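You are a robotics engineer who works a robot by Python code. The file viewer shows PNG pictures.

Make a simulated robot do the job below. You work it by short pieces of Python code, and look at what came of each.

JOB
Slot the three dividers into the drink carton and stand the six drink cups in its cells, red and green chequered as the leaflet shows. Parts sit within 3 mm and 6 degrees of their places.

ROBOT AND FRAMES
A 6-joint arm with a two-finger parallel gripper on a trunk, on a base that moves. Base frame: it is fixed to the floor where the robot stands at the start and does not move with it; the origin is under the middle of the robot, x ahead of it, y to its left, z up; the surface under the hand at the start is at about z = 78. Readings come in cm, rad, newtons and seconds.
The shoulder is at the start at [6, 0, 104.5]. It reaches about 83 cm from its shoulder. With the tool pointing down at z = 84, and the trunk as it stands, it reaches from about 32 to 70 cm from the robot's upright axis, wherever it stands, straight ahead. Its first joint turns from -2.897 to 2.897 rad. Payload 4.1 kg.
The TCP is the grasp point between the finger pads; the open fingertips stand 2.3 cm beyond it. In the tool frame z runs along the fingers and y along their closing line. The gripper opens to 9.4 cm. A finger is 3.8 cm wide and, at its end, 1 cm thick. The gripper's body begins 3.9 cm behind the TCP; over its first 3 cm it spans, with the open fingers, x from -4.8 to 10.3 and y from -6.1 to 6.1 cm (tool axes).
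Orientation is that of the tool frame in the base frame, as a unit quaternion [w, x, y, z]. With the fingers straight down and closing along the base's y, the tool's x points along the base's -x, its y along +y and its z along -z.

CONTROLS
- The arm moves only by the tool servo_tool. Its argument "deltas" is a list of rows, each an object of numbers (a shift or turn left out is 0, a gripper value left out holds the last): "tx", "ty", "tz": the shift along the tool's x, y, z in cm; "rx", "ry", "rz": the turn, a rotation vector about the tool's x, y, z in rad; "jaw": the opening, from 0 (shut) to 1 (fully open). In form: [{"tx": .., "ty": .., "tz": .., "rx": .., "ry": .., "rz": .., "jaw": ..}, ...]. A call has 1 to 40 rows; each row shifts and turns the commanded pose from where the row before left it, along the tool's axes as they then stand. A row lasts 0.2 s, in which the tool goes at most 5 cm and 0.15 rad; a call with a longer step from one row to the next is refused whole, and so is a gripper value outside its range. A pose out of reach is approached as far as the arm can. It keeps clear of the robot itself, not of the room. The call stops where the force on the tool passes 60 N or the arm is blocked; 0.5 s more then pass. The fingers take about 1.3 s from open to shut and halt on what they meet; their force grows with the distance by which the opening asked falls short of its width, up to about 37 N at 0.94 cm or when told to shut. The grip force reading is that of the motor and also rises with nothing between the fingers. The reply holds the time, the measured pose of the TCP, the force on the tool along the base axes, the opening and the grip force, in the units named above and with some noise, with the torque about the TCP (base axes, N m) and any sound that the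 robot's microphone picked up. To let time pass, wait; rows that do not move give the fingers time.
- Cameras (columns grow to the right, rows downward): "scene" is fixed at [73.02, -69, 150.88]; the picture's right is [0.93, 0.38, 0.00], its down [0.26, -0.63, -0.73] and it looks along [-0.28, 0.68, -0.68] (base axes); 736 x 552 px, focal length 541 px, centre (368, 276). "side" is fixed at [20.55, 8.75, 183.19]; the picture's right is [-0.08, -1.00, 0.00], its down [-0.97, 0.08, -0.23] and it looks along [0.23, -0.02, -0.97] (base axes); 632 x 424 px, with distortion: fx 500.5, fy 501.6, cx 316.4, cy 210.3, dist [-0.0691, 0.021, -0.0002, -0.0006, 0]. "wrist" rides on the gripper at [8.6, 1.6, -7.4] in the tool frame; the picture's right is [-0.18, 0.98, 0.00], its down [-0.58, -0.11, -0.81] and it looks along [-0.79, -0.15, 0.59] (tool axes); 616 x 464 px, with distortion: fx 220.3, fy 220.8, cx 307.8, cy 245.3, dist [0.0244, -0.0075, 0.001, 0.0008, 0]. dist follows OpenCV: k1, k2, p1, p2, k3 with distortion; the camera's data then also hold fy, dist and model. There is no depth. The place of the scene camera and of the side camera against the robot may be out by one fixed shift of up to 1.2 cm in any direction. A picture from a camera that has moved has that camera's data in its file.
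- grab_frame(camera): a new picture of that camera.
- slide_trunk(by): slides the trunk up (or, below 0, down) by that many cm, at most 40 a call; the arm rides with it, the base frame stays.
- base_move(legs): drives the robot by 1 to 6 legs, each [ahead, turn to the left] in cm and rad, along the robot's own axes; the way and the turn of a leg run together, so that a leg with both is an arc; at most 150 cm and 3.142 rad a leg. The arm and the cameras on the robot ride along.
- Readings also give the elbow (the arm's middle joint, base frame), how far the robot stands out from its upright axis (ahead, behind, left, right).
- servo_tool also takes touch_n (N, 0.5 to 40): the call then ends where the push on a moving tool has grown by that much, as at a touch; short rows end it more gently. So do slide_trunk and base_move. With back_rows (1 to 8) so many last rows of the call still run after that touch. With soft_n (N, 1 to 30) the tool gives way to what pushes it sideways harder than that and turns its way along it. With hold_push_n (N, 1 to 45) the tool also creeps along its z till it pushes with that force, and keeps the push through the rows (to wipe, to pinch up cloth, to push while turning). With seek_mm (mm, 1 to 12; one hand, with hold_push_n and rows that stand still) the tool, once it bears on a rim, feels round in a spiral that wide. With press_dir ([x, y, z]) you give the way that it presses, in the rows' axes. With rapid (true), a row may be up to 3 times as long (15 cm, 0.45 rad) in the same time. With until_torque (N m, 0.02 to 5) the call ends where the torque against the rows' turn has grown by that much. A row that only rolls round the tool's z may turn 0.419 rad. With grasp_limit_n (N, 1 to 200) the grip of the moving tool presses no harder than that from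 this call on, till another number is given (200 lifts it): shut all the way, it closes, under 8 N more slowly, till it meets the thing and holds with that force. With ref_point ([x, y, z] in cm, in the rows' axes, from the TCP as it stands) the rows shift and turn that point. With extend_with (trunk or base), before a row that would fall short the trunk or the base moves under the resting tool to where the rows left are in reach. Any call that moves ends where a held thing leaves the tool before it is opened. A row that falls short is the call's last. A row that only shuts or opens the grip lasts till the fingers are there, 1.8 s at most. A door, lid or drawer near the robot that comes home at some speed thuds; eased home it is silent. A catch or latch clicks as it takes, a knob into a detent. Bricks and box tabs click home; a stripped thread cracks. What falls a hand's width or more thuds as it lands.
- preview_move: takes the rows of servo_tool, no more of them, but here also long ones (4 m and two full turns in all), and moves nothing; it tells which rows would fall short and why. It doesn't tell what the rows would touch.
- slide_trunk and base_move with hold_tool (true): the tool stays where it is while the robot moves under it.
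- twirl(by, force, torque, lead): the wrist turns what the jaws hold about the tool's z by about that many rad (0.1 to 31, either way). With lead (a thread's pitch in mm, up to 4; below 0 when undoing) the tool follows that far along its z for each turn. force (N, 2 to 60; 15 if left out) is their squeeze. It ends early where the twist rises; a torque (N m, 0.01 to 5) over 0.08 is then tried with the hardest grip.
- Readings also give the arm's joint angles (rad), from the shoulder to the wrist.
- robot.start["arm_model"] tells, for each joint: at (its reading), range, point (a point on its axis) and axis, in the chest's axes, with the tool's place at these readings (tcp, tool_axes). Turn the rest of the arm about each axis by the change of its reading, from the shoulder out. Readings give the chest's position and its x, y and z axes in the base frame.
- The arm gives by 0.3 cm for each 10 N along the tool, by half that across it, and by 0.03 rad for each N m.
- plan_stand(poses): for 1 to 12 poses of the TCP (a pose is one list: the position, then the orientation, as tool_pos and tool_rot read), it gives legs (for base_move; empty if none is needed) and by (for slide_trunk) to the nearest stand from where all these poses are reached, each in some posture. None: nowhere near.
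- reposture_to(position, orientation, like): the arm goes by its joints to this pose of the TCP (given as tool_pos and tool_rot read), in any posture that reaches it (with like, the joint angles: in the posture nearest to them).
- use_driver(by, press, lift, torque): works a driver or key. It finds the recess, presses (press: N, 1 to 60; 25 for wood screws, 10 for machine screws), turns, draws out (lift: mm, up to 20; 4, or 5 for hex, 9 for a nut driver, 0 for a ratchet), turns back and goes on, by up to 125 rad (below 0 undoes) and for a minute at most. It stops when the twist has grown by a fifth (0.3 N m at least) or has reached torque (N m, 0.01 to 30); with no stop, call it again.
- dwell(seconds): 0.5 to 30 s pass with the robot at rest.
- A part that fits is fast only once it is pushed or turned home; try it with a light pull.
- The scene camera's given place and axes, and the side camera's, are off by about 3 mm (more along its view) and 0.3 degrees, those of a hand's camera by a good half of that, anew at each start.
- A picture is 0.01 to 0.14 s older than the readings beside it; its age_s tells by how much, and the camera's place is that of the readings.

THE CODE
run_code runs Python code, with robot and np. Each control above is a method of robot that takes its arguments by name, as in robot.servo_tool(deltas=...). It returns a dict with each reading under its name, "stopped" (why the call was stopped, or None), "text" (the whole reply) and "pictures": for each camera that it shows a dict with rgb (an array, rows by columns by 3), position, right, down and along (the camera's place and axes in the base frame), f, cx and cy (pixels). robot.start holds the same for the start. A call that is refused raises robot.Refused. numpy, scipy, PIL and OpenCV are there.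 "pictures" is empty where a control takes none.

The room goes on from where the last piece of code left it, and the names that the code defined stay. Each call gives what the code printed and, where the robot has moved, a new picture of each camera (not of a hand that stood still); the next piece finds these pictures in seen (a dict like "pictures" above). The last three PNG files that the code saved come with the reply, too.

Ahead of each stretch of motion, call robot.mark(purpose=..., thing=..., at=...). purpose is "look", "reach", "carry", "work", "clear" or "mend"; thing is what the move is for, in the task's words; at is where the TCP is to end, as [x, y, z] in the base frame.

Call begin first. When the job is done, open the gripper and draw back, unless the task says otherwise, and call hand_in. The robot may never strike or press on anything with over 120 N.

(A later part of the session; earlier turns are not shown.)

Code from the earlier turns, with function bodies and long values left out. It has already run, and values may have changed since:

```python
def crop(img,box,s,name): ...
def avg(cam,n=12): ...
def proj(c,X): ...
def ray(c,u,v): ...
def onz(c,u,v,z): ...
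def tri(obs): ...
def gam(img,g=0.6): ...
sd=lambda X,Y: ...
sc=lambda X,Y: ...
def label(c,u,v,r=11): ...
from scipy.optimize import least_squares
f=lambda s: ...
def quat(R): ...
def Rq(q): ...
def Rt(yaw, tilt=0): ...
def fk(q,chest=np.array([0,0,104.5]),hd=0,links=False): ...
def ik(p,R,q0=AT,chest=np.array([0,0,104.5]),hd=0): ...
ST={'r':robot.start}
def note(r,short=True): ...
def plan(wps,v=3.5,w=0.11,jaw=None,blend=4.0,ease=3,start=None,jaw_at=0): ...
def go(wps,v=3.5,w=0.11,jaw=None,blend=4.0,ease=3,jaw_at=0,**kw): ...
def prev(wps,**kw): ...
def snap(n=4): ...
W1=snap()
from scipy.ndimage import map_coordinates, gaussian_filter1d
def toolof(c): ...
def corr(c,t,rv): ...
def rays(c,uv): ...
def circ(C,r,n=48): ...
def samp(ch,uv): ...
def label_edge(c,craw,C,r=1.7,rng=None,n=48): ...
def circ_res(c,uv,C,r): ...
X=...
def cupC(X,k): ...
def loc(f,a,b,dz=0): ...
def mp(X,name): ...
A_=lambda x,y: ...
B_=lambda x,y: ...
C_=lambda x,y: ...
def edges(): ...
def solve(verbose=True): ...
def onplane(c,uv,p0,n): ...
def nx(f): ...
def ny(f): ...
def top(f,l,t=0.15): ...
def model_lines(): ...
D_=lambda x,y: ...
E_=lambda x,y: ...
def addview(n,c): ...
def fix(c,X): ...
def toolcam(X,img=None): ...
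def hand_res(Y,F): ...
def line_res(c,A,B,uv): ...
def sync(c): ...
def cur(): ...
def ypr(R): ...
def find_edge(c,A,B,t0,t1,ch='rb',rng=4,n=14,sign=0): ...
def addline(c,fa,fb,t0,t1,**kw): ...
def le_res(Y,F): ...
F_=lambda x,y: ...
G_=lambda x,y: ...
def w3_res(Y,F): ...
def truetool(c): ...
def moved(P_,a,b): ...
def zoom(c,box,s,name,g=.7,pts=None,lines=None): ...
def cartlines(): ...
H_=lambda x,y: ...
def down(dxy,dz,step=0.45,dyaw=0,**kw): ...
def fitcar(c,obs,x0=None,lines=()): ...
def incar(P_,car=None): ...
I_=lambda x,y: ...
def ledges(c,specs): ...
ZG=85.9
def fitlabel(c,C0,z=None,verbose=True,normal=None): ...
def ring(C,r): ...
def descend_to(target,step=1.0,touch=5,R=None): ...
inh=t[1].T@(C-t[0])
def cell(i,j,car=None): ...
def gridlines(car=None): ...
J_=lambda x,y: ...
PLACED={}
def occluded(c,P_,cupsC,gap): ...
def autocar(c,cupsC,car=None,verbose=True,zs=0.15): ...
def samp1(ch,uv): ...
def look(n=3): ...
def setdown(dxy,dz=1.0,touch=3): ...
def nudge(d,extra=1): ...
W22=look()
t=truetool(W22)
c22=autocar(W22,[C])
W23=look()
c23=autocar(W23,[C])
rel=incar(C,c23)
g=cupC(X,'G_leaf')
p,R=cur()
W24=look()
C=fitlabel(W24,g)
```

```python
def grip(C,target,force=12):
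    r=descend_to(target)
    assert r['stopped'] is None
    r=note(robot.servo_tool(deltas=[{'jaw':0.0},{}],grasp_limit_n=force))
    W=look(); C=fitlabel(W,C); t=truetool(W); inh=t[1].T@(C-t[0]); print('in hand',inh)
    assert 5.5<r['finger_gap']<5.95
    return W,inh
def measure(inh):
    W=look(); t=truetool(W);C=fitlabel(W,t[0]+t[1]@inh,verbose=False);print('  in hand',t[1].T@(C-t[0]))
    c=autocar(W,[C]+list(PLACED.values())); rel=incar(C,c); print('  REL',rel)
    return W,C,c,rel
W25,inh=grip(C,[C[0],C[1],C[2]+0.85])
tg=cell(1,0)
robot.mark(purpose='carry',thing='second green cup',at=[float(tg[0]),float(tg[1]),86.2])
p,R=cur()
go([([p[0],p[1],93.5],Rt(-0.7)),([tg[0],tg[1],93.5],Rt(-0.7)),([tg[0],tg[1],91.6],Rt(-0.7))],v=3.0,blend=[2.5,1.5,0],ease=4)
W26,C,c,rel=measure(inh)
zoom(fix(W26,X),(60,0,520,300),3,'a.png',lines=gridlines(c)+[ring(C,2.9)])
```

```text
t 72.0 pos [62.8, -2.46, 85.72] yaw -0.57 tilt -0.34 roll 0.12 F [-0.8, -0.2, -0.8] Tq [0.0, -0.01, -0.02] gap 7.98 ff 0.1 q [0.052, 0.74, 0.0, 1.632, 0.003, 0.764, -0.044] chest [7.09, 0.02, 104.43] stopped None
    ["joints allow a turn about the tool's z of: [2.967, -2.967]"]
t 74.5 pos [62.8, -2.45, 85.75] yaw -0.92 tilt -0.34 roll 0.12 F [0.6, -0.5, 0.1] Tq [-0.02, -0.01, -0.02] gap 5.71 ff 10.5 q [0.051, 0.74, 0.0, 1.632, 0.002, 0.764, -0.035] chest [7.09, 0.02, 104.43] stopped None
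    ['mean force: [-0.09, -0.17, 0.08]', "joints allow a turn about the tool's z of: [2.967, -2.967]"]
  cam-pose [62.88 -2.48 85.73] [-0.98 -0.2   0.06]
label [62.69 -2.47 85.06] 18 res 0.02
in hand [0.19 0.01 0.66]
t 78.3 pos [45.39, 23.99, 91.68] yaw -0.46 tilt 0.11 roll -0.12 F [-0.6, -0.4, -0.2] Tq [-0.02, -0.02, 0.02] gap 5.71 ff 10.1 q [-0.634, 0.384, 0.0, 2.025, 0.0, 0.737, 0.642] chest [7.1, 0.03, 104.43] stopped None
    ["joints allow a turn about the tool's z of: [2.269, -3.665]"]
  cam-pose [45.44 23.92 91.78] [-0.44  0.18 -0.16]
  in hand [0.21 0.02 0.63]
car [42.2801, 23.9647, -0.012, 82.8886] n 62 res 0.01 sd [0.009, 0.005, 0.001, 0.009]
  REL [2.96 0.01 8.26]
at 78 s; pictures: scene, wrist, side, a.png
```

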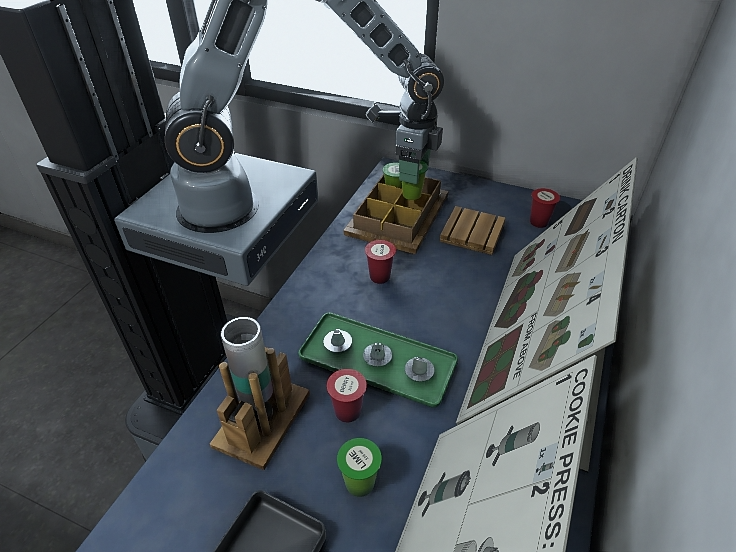

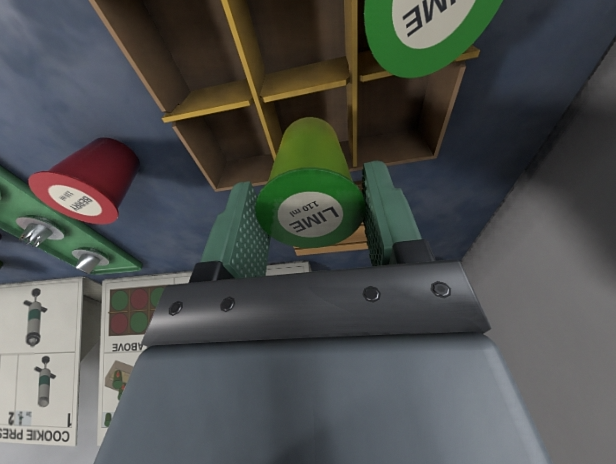

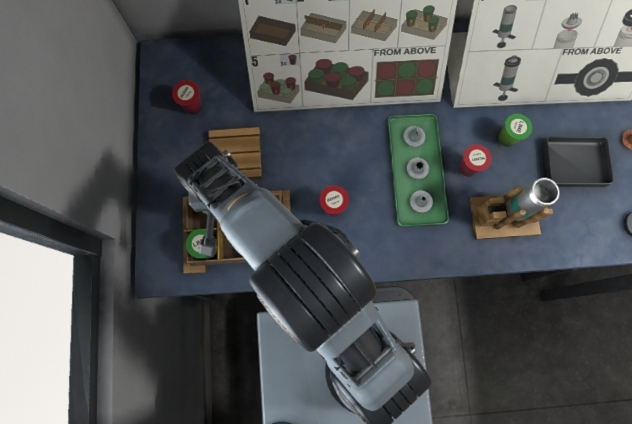

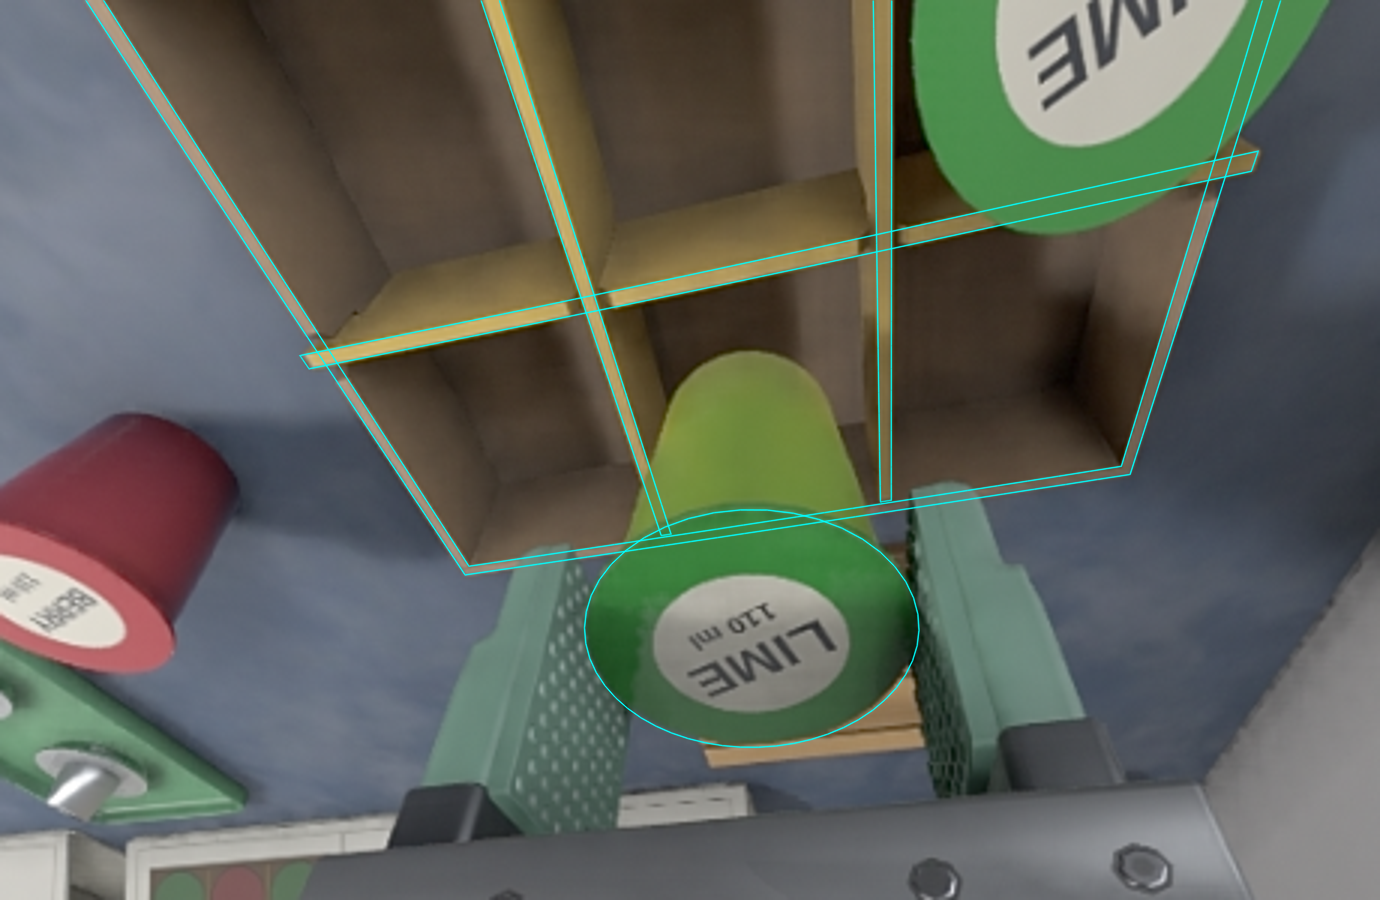

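```python
def lower(rel,want,touch=3):
    p,R=cur(); d=np.array(want)-rel[:2]; d=d[0]*nx(X['car'])+d[1]*ny(X['car']); h=rel[2]-2.46
    n=int(np.ceil((h-0.6)/0.9)); rows=[]
    for i in range(n): rows.append((d/2 if i<2 else 0*d)+[0,0,-(h-0.6)/n])
    rows+=[np.array([0,0,-s]) for s in(.3,.2,.15,.15,.15)]
    return note(robot.servo_tool(deltas=[dict(zip(('tx','ty','tz'),[float(x) for x in R.T@t])) for t in rows],touch_n=touch))
lower(rel,[3.2,0.03])
W27,C,c,rel=measure(inh)
zoom(fix(W27,X),(60,0,520,300),3,'a.png',lines=gridlines(c)+[ring(C,2.9)])
```

```text
t 81.8 pos [45.48, 23.96, 86.04] yaw -0.46 tilt 0.11 roll -0.12 F [-0.2, -1.3, 0.4] Tq [0.0, -0.02, 0.0] gap 5.71 ff 10.4 q [-0.634, 0.52, 0.0, 2.033, -0.002, 0.588, 0.644] chest [7.08, 0.02, 104.43] stopped stopped in row 10: the force on the tool changed by as much as was asked; the commanded pose now lies on the row's line, as far along as the tool got
    ["joints allow a turn about the tool's z of: [2.269, -3.665]", "stopped in row 10: the force on the tool changed by as much as was asked; the commanded pose now lies on the row's line, as far along as the tool got"]
  cam-pose [45.53 23.97 86.07] [-0.46  0.04 -0.14]
  in hand [0.21 0.02 0.62]
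car [42.3236, 23.9375, -0.0121, 82.9126] n 58 res 0.05 sd [0.008, 0.005, 0.001, 0.006]
  REL [2.99 0.09 2.54]
at 82 s; pictures: scene, wrist, side, a.png
```

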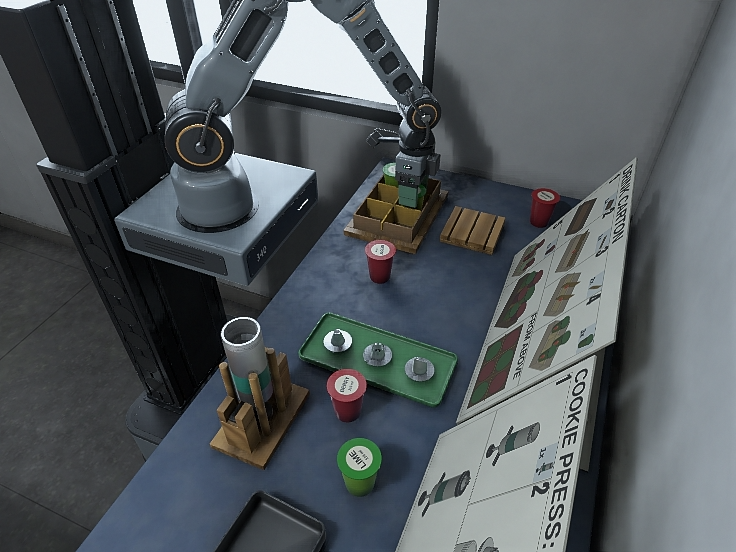

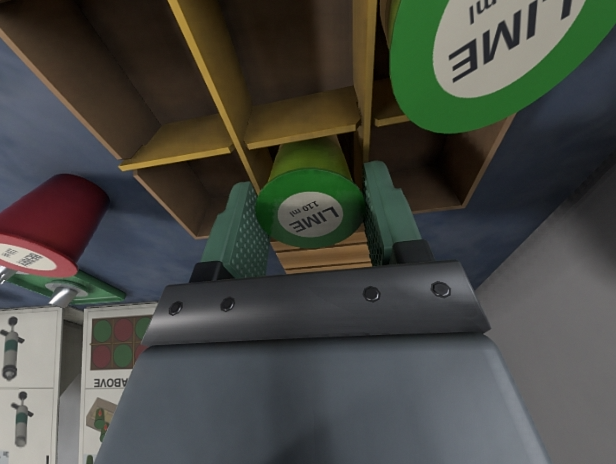

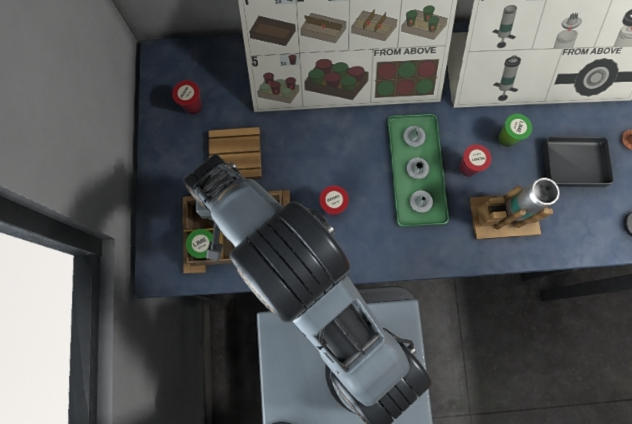

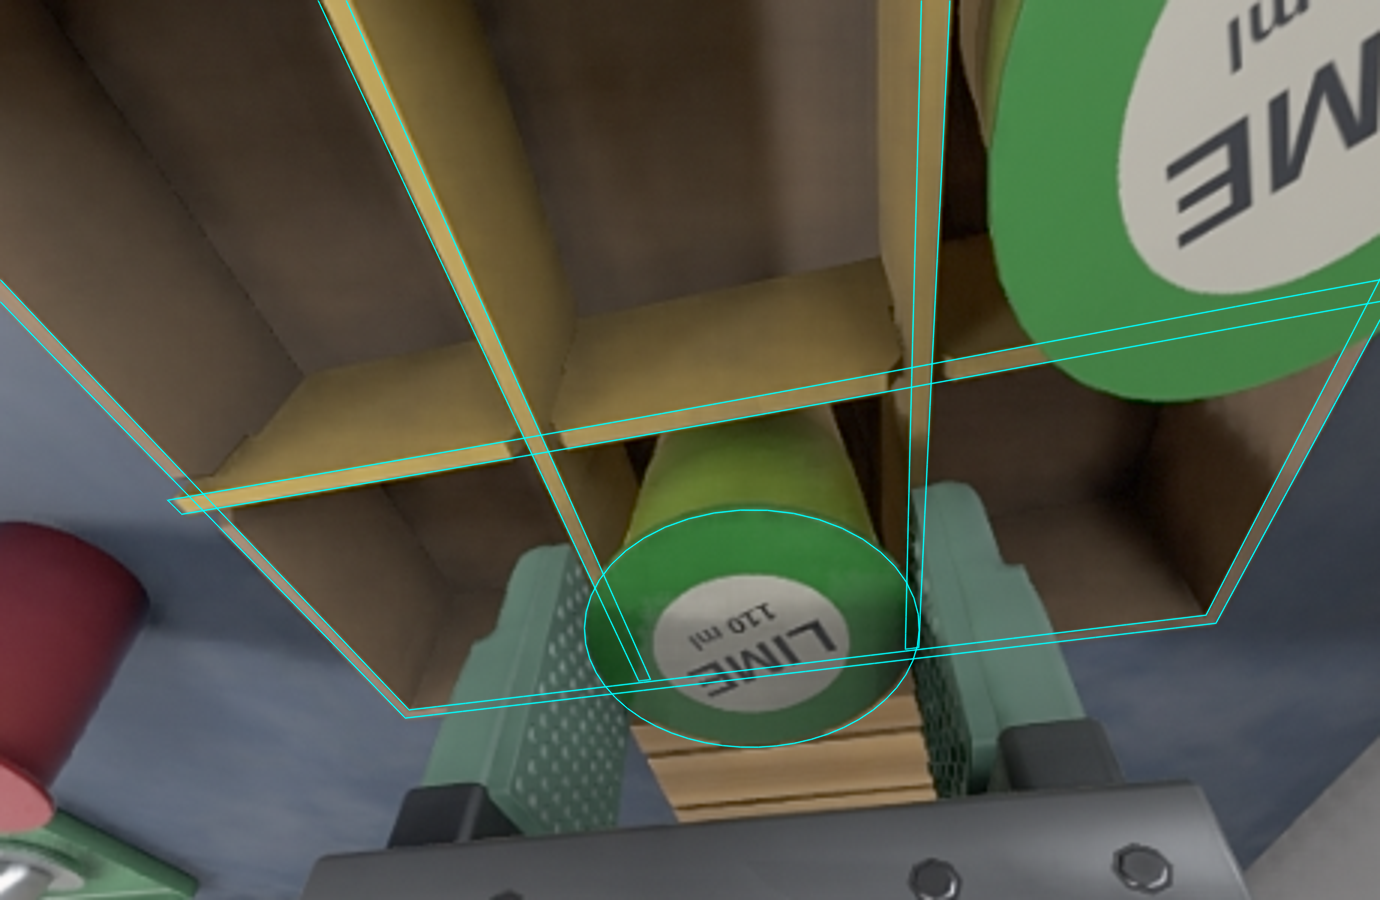

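```python
def label_edge2(cf,c,C,r,n=60):
    u0=proj(cf,circ(C,r,n)); cc=proj(cf,C)[0]; d=u0-cc; ch=c['fl'].min(2); out=[]
    for i in range(n):
        L=np.linalg.norm(d[i]); e=d[i]/L; w_=min(2.5,0.3*L)+1; s=np.arange(-w_,w_+.01,.05); uv=u0[i]+s[:,None]*e
        if uv.min()<2 or uv[:,0].max()>ch.shape[1]-2: continue
        v=samp1(ch,uv); g=-gaussian_filter1d(v,10,order=1); k=np.argmax(g)
        if 12<k<len(s)-12 and v[0]-v[-1]>12: out.append(uv[k])
    return np.array(out)
_fl=fitlabel
def fitlabel(c,C0,z=None,verbose=True,first=True):
    C=_fl(c,C0,z=z,verbose=False) if first else np.array(C0,float); cf=fix(c,X)
    for it in range(2):
        e=label_edge2(cf,c,C,X['rl'][0])
        s=least_squares(lambda v:np.r_[circ_res(cf,e,v,X['rl'][0]),0 if z is None else (v[2]-z)/0.005],C,loss='soft_l1',f_scale=0.2);C=s.x
    if verbose: print('label',C,len(e),'res',round(float(np.median(np.abs(s.fun))),2))
    return C
C2=fitlabel(W27,C);print(incar(C2,c),incar(fitlabel(W27,C,z=c[3]+2.46),c))
print(incar(fitlabel(W23,PLACED['g1']),c23))
zoom(fix(W27,X),(245,155,375,260),10,'a.png',lines=[ring(C2,2.9),ring(C2,1.74)])
```

```text
label [45.39 23.98 85.36] 60 res 0.08
label [45.38 23.98 85.37] 60 res 0.09
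[3.07 0.08 2.45] [3.05 0.08 2.46]
label [39.15 30.37 85.5 ] 60 res 0.05
[-3.17  6.38  2.46]
at 82 s; pictures: a.png
```

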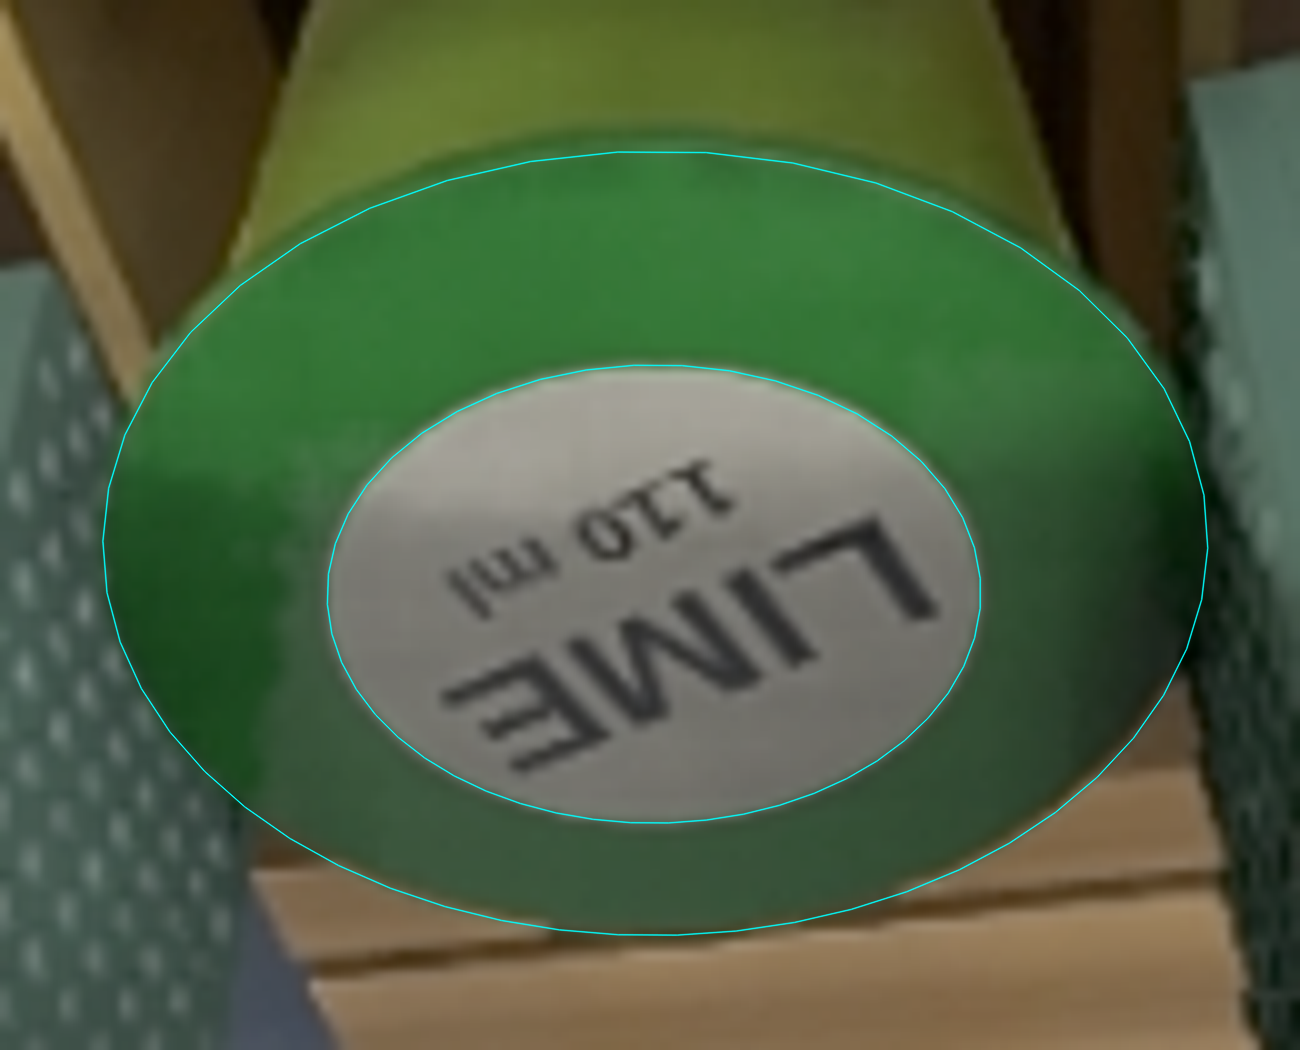

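```python
nudge([0.11,-0.03,0.02],extra=0)
W28,C,c,rel=measure(inh)
if np.hypot(rel[0]-3.19,rel[1]-0.02)<0.12:
    robot.mark(purpose='clear',thing='second green cup',at=[45.5,23.9,91])
    note(robot.servo_tool(deltas=[{'jaw':0.85}]))
    W28,C,c,rel=measure(inh); PLACED['g2']=loc(X['car'],*rel)
# plan the reach to the right-hand green cup past the cookie press
S3,_=avg('scene',4);D3,_=avg('side',4)
for k in('G_right','R_right','R_near','R_far'): print(k,fitlabel(S3,cupC(X,k),z=85.11,verbose=False),cupC(X,k))
print('press top',tri([(fix(S3,X),241.4,330.5),(fix(D3,X),544.5,192.5),(fix(W1,X),152,135)]))
for yaw in(0,-30):
    q,e=ik(np.r_[X['G_right'],85.9],Rt(yaw),chest=np.array([7.1,0,104.5]));print(q,e,np.array(fk(q,np.array([7.1,0,104.5]),links=True)[2])[[3,5]], np.r_[X['G_right'],85.9]+Rt(yaw)@[10.3,1.6,-7])
```

```text
t 82.2 pos [45.54, 24.01, 86.17] yaw -0.46 tilt 0.11 roll -0.12 F [0.2, -0.1, -1.2] Tq [0.01, 0.0, 0.0] gap 5.71 ff 10.2 q [-0.634, 0.522, 0.0, 2.03, 0.0, 0.592, 0.642] chest [7.09, 0.03, 104.43] stopped None
    ["joints allow a turn about the tool's z of: [2.269, -3.665]"]
  cam-pose [45.57 24.12 86.16] [-0.49  0.19 -0.07]
  in hand [0.13 0.   0.72]
car [42.264, 24.0362, -0.0127, 82.9552] n 58 res 0.06 sd [0.008, 0.005, 0.001, 0.006]
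  REL [3.17 0.13 2.49]
t 83.2 pos [45.56, 23.98, 86.14] yaw -0.46 tilt 0.11 roll -0.12 F [-0.3, 0.7, -0.2] Tq [-0.05, -0.02, 0.0] gap 7.95 ff 0.1 q [-0.634, 0.524, 0.0, 2.03, 0.0, 0.592, 0.642] chest [7.09, 0.03, 104.43] stopped None
    ['mean force: [0.25, -0.08, -0.43]', "joints allow a turn about the tool's z of: [2.269, -3.665]"]
  cam-pose [45.59 24.1  86.13] [-0.49  0.19 -0.08]
  in hand [ 0.19 -0.08  0.71]
car [42.2629, 24.0482, -0.0131, 82.9667] n 53 res 0.05 sd [0.008, 0.005, 0.001, 0.006]
  REL [3.14 0.01 2.46]
G_right [ 58.7  -36.76  85.11] [ 58.69 -36.75  85.11]
R_right [ 52.51 -26.87  85.11] [ 52.51 -26.86  85.11]
R_near [45.99  3.39 85.11] [45.99  3.4  85.11]
R_far [71.88 32.82 85.11] [71.89 32.83 85.11]
press top (array([ 40.86, -32.95,  98.42]), [np.float64(0.12901192361113387), np.float64(0.06063767459193265), np.float64(0.18800476474888622)])
[ 0.68  0.99  0.    1.14  0.    1.01 -0.68] 2.3545639561866026e-11 [[ 35.   -17.65 118.51]
 [ 58.69 -36.75 103.6 ]] [ 48.39 -35.15  92.9 ]
[ 0.68  0.99  0.    1.14  0.    1.01 -0.15] 2.1887532558922213e-11 [[ 35.   -17.65 118.51]
 [ 58.69 -36.75 103.6 ]] [ 50.57 -30.22  92.9 ]
at 83 s; pictures: scene, wrist, side
```

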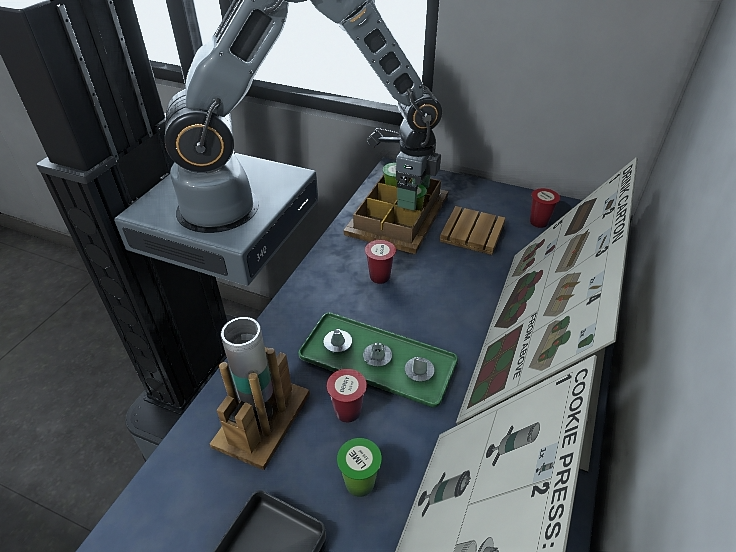

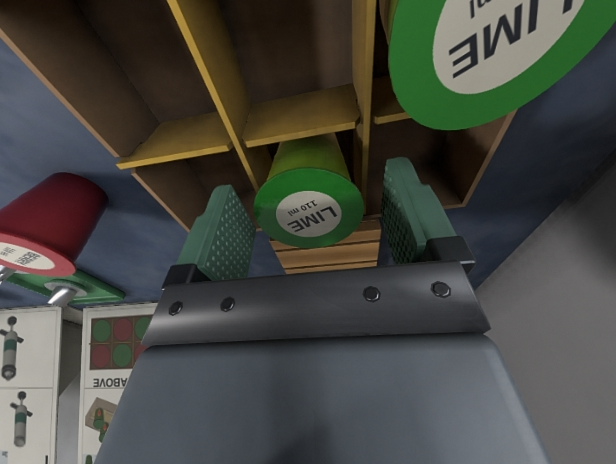

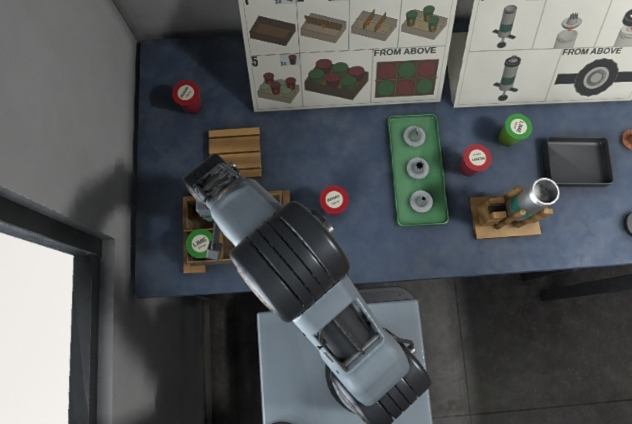

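```python
g=cupC(X,'G_right')
robot.mark(purpose='reach',thing='third green cup',at=[float(g[0]),float(g[1]),ZG])
p,R=cur()
go([([p[0],p[1],93],Rt(-0.7)),([g[0],g[1],93],Rt(-25)),([g[0],g[1],89.0],Rt(-25))],v=4.0,blend=[2.5,3,0])
W29=look()
C=fitlabel(W29,g)
zoom(fix(W29,X),(130,0,616,300),2,'a.png',lines=[ring(C,2.9)])
```

```text
t 88.1 pos [58.54, -36.91, 88.61] yaw -25.18 tilt 0.25 roll 0.06 F [-0.4, -0.2, -0.6] Tq [-0.01, -0.02, 0.01] gap 7.95 ff 0.0 q [0.682, 0.949, 0.0, 1.134, 0.0, 1.063, -0.241] chest [7.08, 0.01, 104.43] stopped None
    ["joints allow a turn about the tool's z of: [3.142, -2.618]"]
  cam-pose [ 58.59 -36.84  88.69] [-25.27   0.09   0.09]
label [ 58.78 -36.7   85.08] 59 res 0.1
at 88 s; pictures: scene, wrist, side, a.png
```

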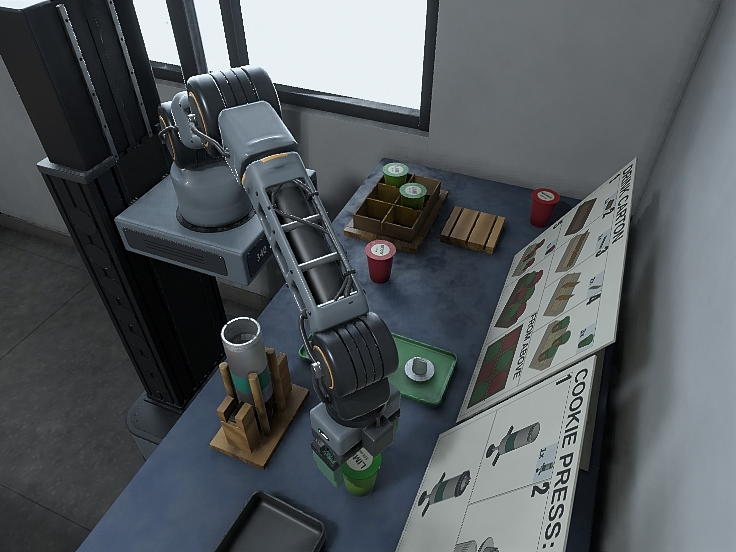

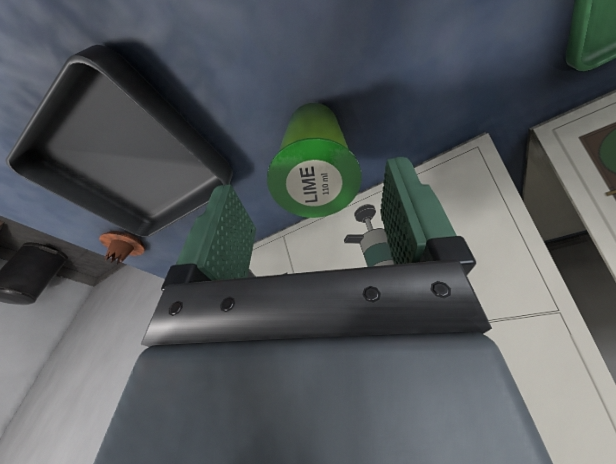

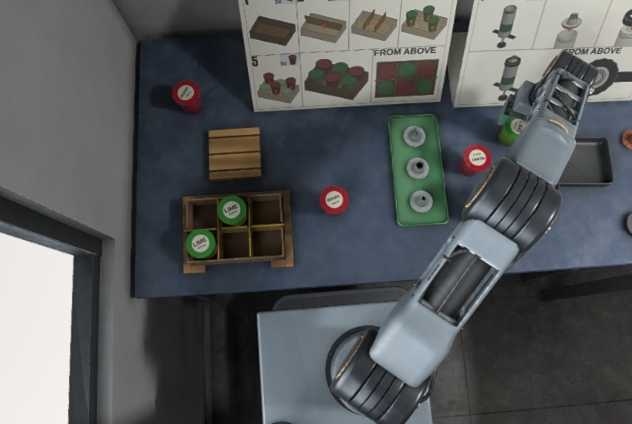

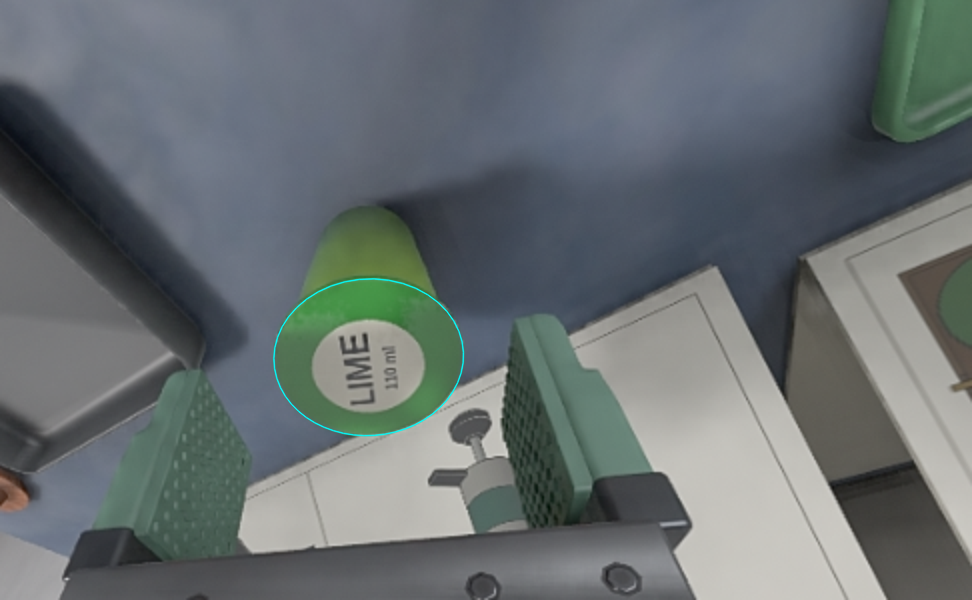

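```python
W30,inh=grip(C,[C[0],C[1],C[2]+0.85])
tg=cell(-1,-1)+Rt(-0.7)@np.r_[-inh[:2],0]
robot.mark(purpose='carry',thing='third green cup',at=[float(tg[0]),float(tg[1]),86.2])
p,R=cur()
wp=[([p[0],p[1],96],Rt(-25)),([tg[0],tg[1],96],Rt(-0.7)),([tg[0],tg[1],91.6],Rt(-0.7))]
rows,_=plan(wp+[([tg[0],tg[1],86],Rt(-0.7))],v=3.5,blend=[2.0,2.0,0,0],ease=4); pv=robot.preview_move(deltas=rows)['text'];print(pv)
assert 'every row is in reach' in pv
go(wp,v=3.5,blend=[2.0,2.0,0],ease=4)
W31,C,c,rel=measure(inh)
zoom(fix(W31,X),(160,0,616,300),3,'a.png',lines=gridlines(c)+[ring(C,2.9)])
```

```text
t 89.7 pos [58.83, -36.58, 86.01] yaw -25.18 tilt 0.25 roll 0.06 F [-0.8, 0.5, -1.4] Tq [0.03, -0.03, 0.0] gap 7.95 ff 0.0 q [0.675, 0.997, 0.0, 1.127, 0.0, 1.021, -0.234] chest [7.08, 0.01, 104.43] stopped None
    ["joints allow a turn about the tool's z of: [3.142, -2.618]"]
t 92.0 pos [58.84, -36.59, 85.98] yaw -25.18 tilt 0.22 roll -0.05 F [-0.1, 0.3, 1.3] Tq [-0.02, 0.04, 0.02] gap 5.72 ff 10.4 q [0.675, 0.998, 0.0, 1.126, 0.0, 1.021, -0.234] chest [7.09, 0.01, 104.43] stopped None
    ['mean force: [-0.13, 0.01, -0.13]', "joints allow a turn about the tool's z of: [3.142, -2.618]"]
  cam-pose [ 59.05 -36.51  85.97] [-25.23   0.23  -0.  ]
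label [ 58.98 -36.47  84.97] 59 res 0.09
in hand [0.08 0.01 1.  ]
every row is in reach
t 97.4 pos [38.97, 17.45, 91.58] yaw -0.69 tilt -0.46 roll -0.11 F [0.0, -0.7, -1.6] Tq [-0.01, 0.04, 0.02] gap 5.72 ff 10.2 q [-0.592, 0.162, 0.0, 2.363, -0.009, 0.613, 0.611] chest [7.09, 0.03, 104.43] stopped None
    ["joints allow a turn about the tool's z of: [2.269, -3.491]"]
  cam-pose [38.85 17.44 91.68] [-0.75 -0.24 -0.17]
  in hand [0.11 0.01 0.97]
car [42.1811, 23.9758, -0.0117, 82.8995] n 65 res 0.1 sd [0.006, 0.009, 0.001, 0.014]
  REL [-3.36 -6.56  7.82]
at 97 s; pictures: scene, wrist, side, a.png
```

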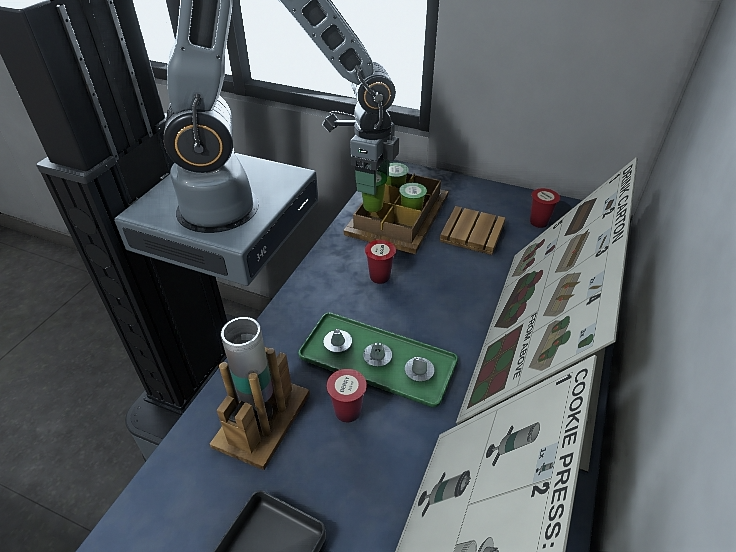

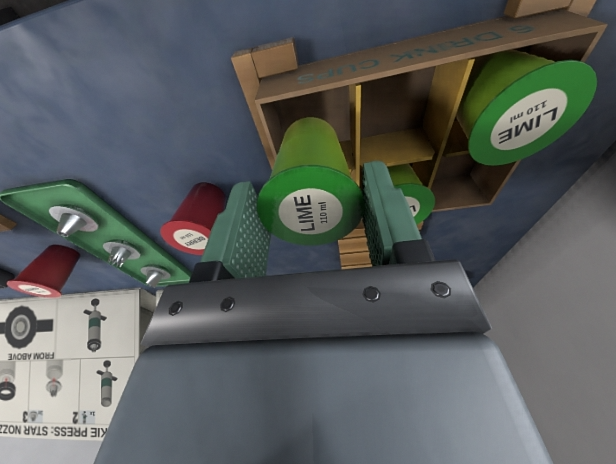

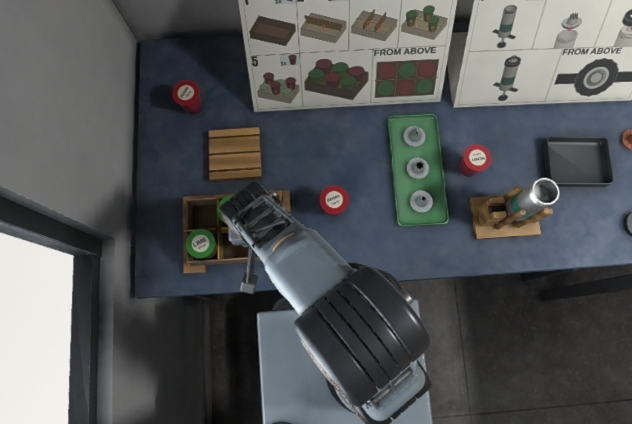

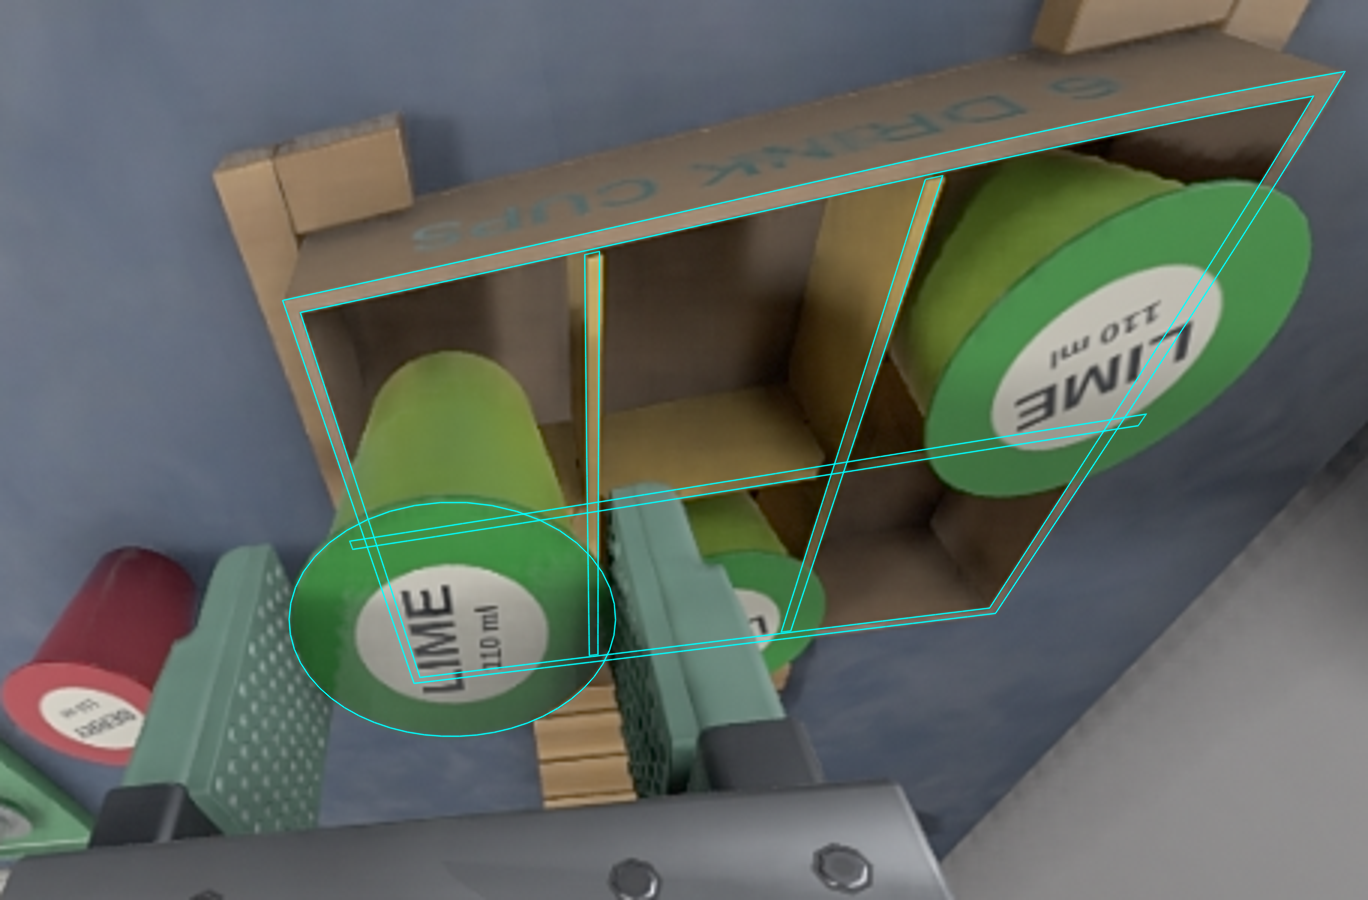

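```python
want=[-3.19,-6.38]
lower(rel,want)
W32,C,c,rel=measure(inh)
print('off',np.hypot(*(rel[:2]-want)))
```

```text
t 100.7 pos [39.13, 17.52, 86.21] yaw -0.69 tilt -0.46 roll 0.00 F [-0.2, 0.3, -1.0] Tq [0.0, -0.04, 0.02] gap 5.72 ff 10.4 q [-0.592, 0.33, 0.0, 2.367, -0.01, 0.44, 0.616] chest [7.09, 0.03, 104.43] stopped stopped in row 10: the force on the tool changed by as much as was asked; the commanded pose now lies on the row's line, as far along as the tool got
    ["joints allow a turn about the tool's z of: [2.269, -3.491]", "stopped in row 10: the force on the tool changed by as much as was asked; the commanded pose now lies on the row's line, as far along as the tool got"]
  cam-pose [39.15 17.58 86.46] [-0.74 -0.52  0.04]
  in hand [0.09 0.01 0.98]
car [42.2328, 23.9519, -0.0125, 83.0563] n 43 res 0.1 sd [0.008, 0.013, 0.001, 0.014]
  REL [-3.08 -6.4   2.42]
off 0.10738155750500267
at 101 s; pictures: scene, wrist, side
```

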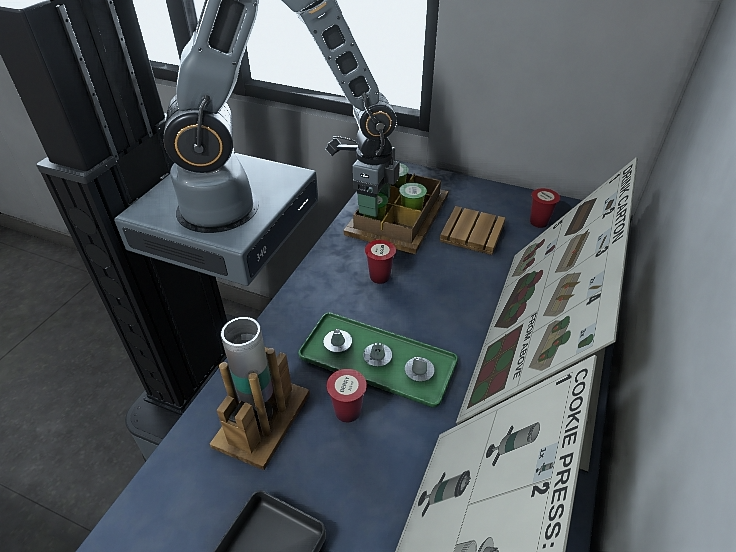

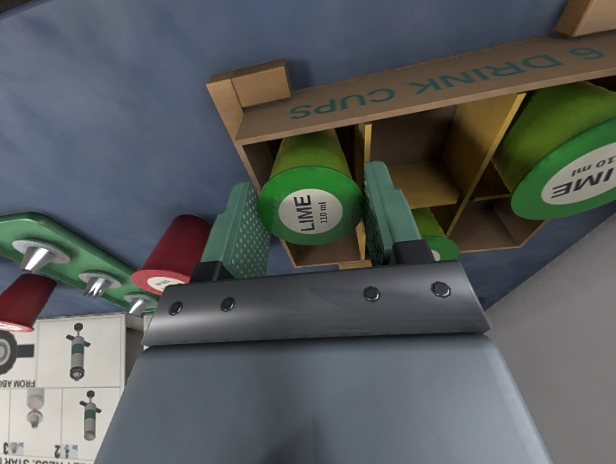

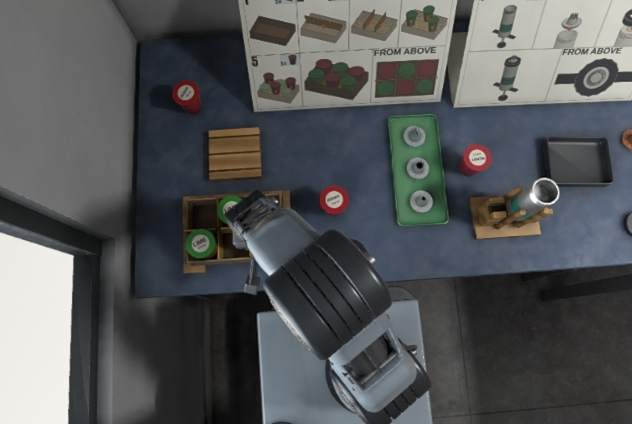

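```python
nudge([-0.12,0.01,0.02],extra=0)
W33,C,c,rel=measure(inh)
if np.hypot(rel[0]+3.22,rel[1]+6.39)<0.14:
    robot.mark(purpose='clear',thing='third green cup',at=[39.1,17.55,91])
    note(robot.servo_tool(deltas=[{'jaw':0.85}]))
    W33,C,c,rel=measure(inh); PLACED['g3']=loc(X['car'],*rel)
    print(incar(fitlabel(W33,C,z=c[3]+2.46),c))
```

```text
t 101.1 pos [38.93, 17.49, 86.39] yaw -0.69 tilt -0.46 roll -0.11 F [-0.4, -0.2, -0.5] Tq [0.0, 0.03, 0.01] gap 5.72 ff 10.0 q [-0.593, 0.325, 0.0, 2.374, -0.01, 0.438, 0.618] chest [7.08, 0.02, 104.43] stopped None
    ["joints allow a turn about the tool's z of: [2.269, -3.491]"]
  cam-pose [38.92 17.52 86.39] [-0.69 -0.44 -0.07]
  in hand [0.08 0.01 0.99]
car [42.2279, 23.9508, -0.0111, 82.9214] n 40 res 0.09 sd [0.009, 0.015, 0.001, 0.016]
  REL [-3.31 -6.46  2.48]
t 101.9 pos [38.94, 17.51, 86.38] yaw -0.69 tilt -0.46 roll -0.11 F [-0.4, 0.2, 0.6] Tq [0.01, -0.04, 0.0] gap 8.02 ff 0.0 q [-0.595, 0.325, 0.0, 2.374, -0.01, 0.438, 0.618] chest [7.08, 0.03, 104.43] stopped None
    ['mean force: [0.04, 0.02, -0.54]', "joints allow a turn about the tool's z of: [2.269, -3.491]"]
  cam-pose [38.94 17.54 86.39] [-0.68 -0.45 -0.07]
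  in hand [0.08 0.   1.02]
car [42.2323, 23.9466, -0.0108, 82.9348] n 41 res 0.08 sd [0.01, 0.017, 0.001, 0.017]
  REL [-3.29 -6.44  2.44]
label [38.85 17.54 85.39] 59 res 0.1
[-3.32 -6.44  2.46]
at 102 s; pictures: scene, wrist, side
```

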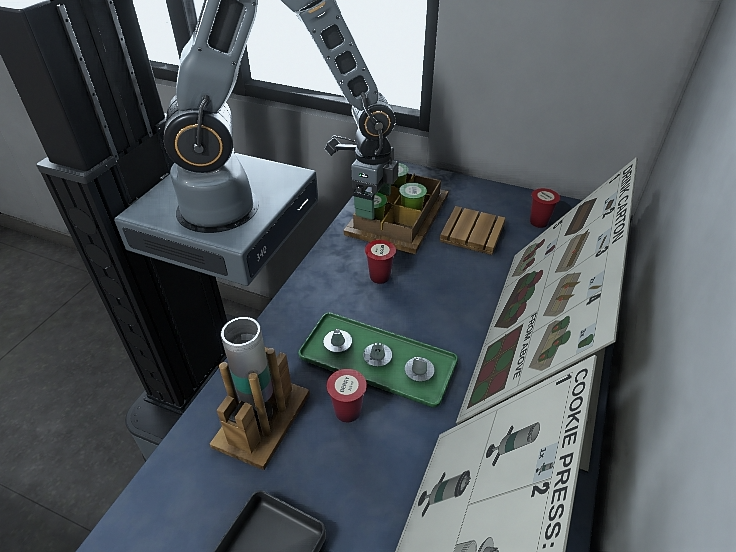

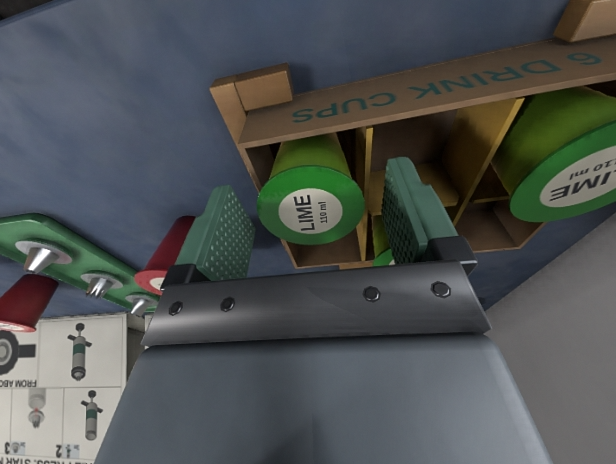

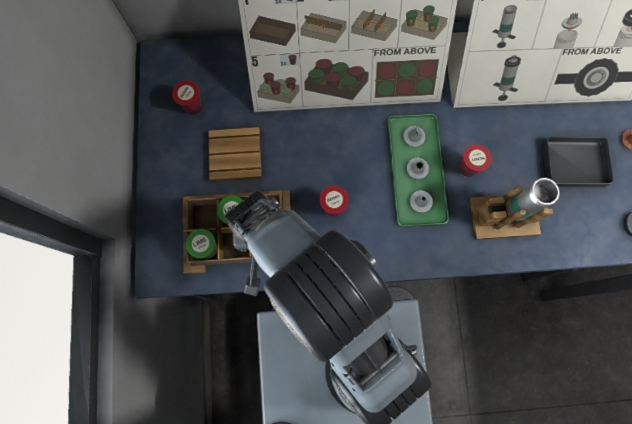

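```python
RM=Rt(44.3,40); cpM=np.array([-1.0,0,1.5])
def tcp_for(C,R,cp): return np.array(C)-[0,0,0.1]-R@cp
g=tcp_for(cupC(X,'R_near'),RM,cpM); tgM=tcp_for(cell(-1,0)+[0,0,2.46],RM,cpM)
ch=np.array([7.1,0,104.43]); q0=np.array(ST['r']['joint angles'])
for P_ in(g,g+[0,0,9],tgM,tgM+[0,0,9]): print(P_,ik(P_,RM,q0,ch))
p,R=cur()
wp=[([p[0],p[1],92],Rt(-0.7)),(g+[0,0,5.5],RM),(g+[0,0,3],RM)]
rows,_=plan(wp+[(g,RM),(g+[0,0,9.5],RM),(tgM+[0,0,9.2],RM),(tgM,RM)],v=4.5,w=0.14,blend=0,ease=0); pv=robot.preview_move(deltas=rows)['text'];print(pv)
assert 'every row is in reach' in pv
robot.mark(purpose='reach',thing='first red cup',at=[float(v) for v in g])
go(wp,v=3.0,w=0.12,blend=[1.5,1.5,0])
W34=look()
C=fitlabel(W34,cupC(X,'R_near'))
zoom(fix(W34,X),(130,0,616,300),3,'a.png',lines=[ring(C,2.9)])
```

```text
[46.13  3.54 86.8 ] (array([-0.27,  0.65,  0.  ,  1.93, -0.34,  1.21, -0.28]), np.float64(2.1450616661908922e-14))
[46.13  3.54 95.8 ] (array([-0.27,  0.45,  0.  ,  1.93, -0.32,  1.41, -0.35]), np.float64(1.5659446156079085e-14))
[39.28 24.13 87.07] (array([-0.75,  0.73,  0.  ,  1.75, -0.01,  1.35, -0.01]), np.float64(3.5035193279039536e-14))
[39.28 24.13 96.07] (array([-0.75,  0.55,  0.  ,  1.75, -0.01,  1.55, -0.02]), np.float64(6.918492395834854e-12))
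every row is in reach
t 105.3 pos [46.14, 3.75, 89.88] yaw 44.38 tilt 40.03 roll 0.03 F [-0.4, 0.4, -0.7] Tq [0.03, 0.06, 0.01] gap 8.02 ff 0.0 q [-0.272, 0.583, 0.0, 1.934, -0.328, 1.276, -0.298] chest [7.09, 0.03, 104.43] stopped None
    ["joints allow a turn about the tool's z of: [3.316, -2.618]"]
  cam-pose [46.06  3.7  89.92] [44.43 40.12 -0.  ]
label [45.93  3.45 85.17] 60 res 0.05
at 105 s; pictures: scene, wrist, side, a.png
```

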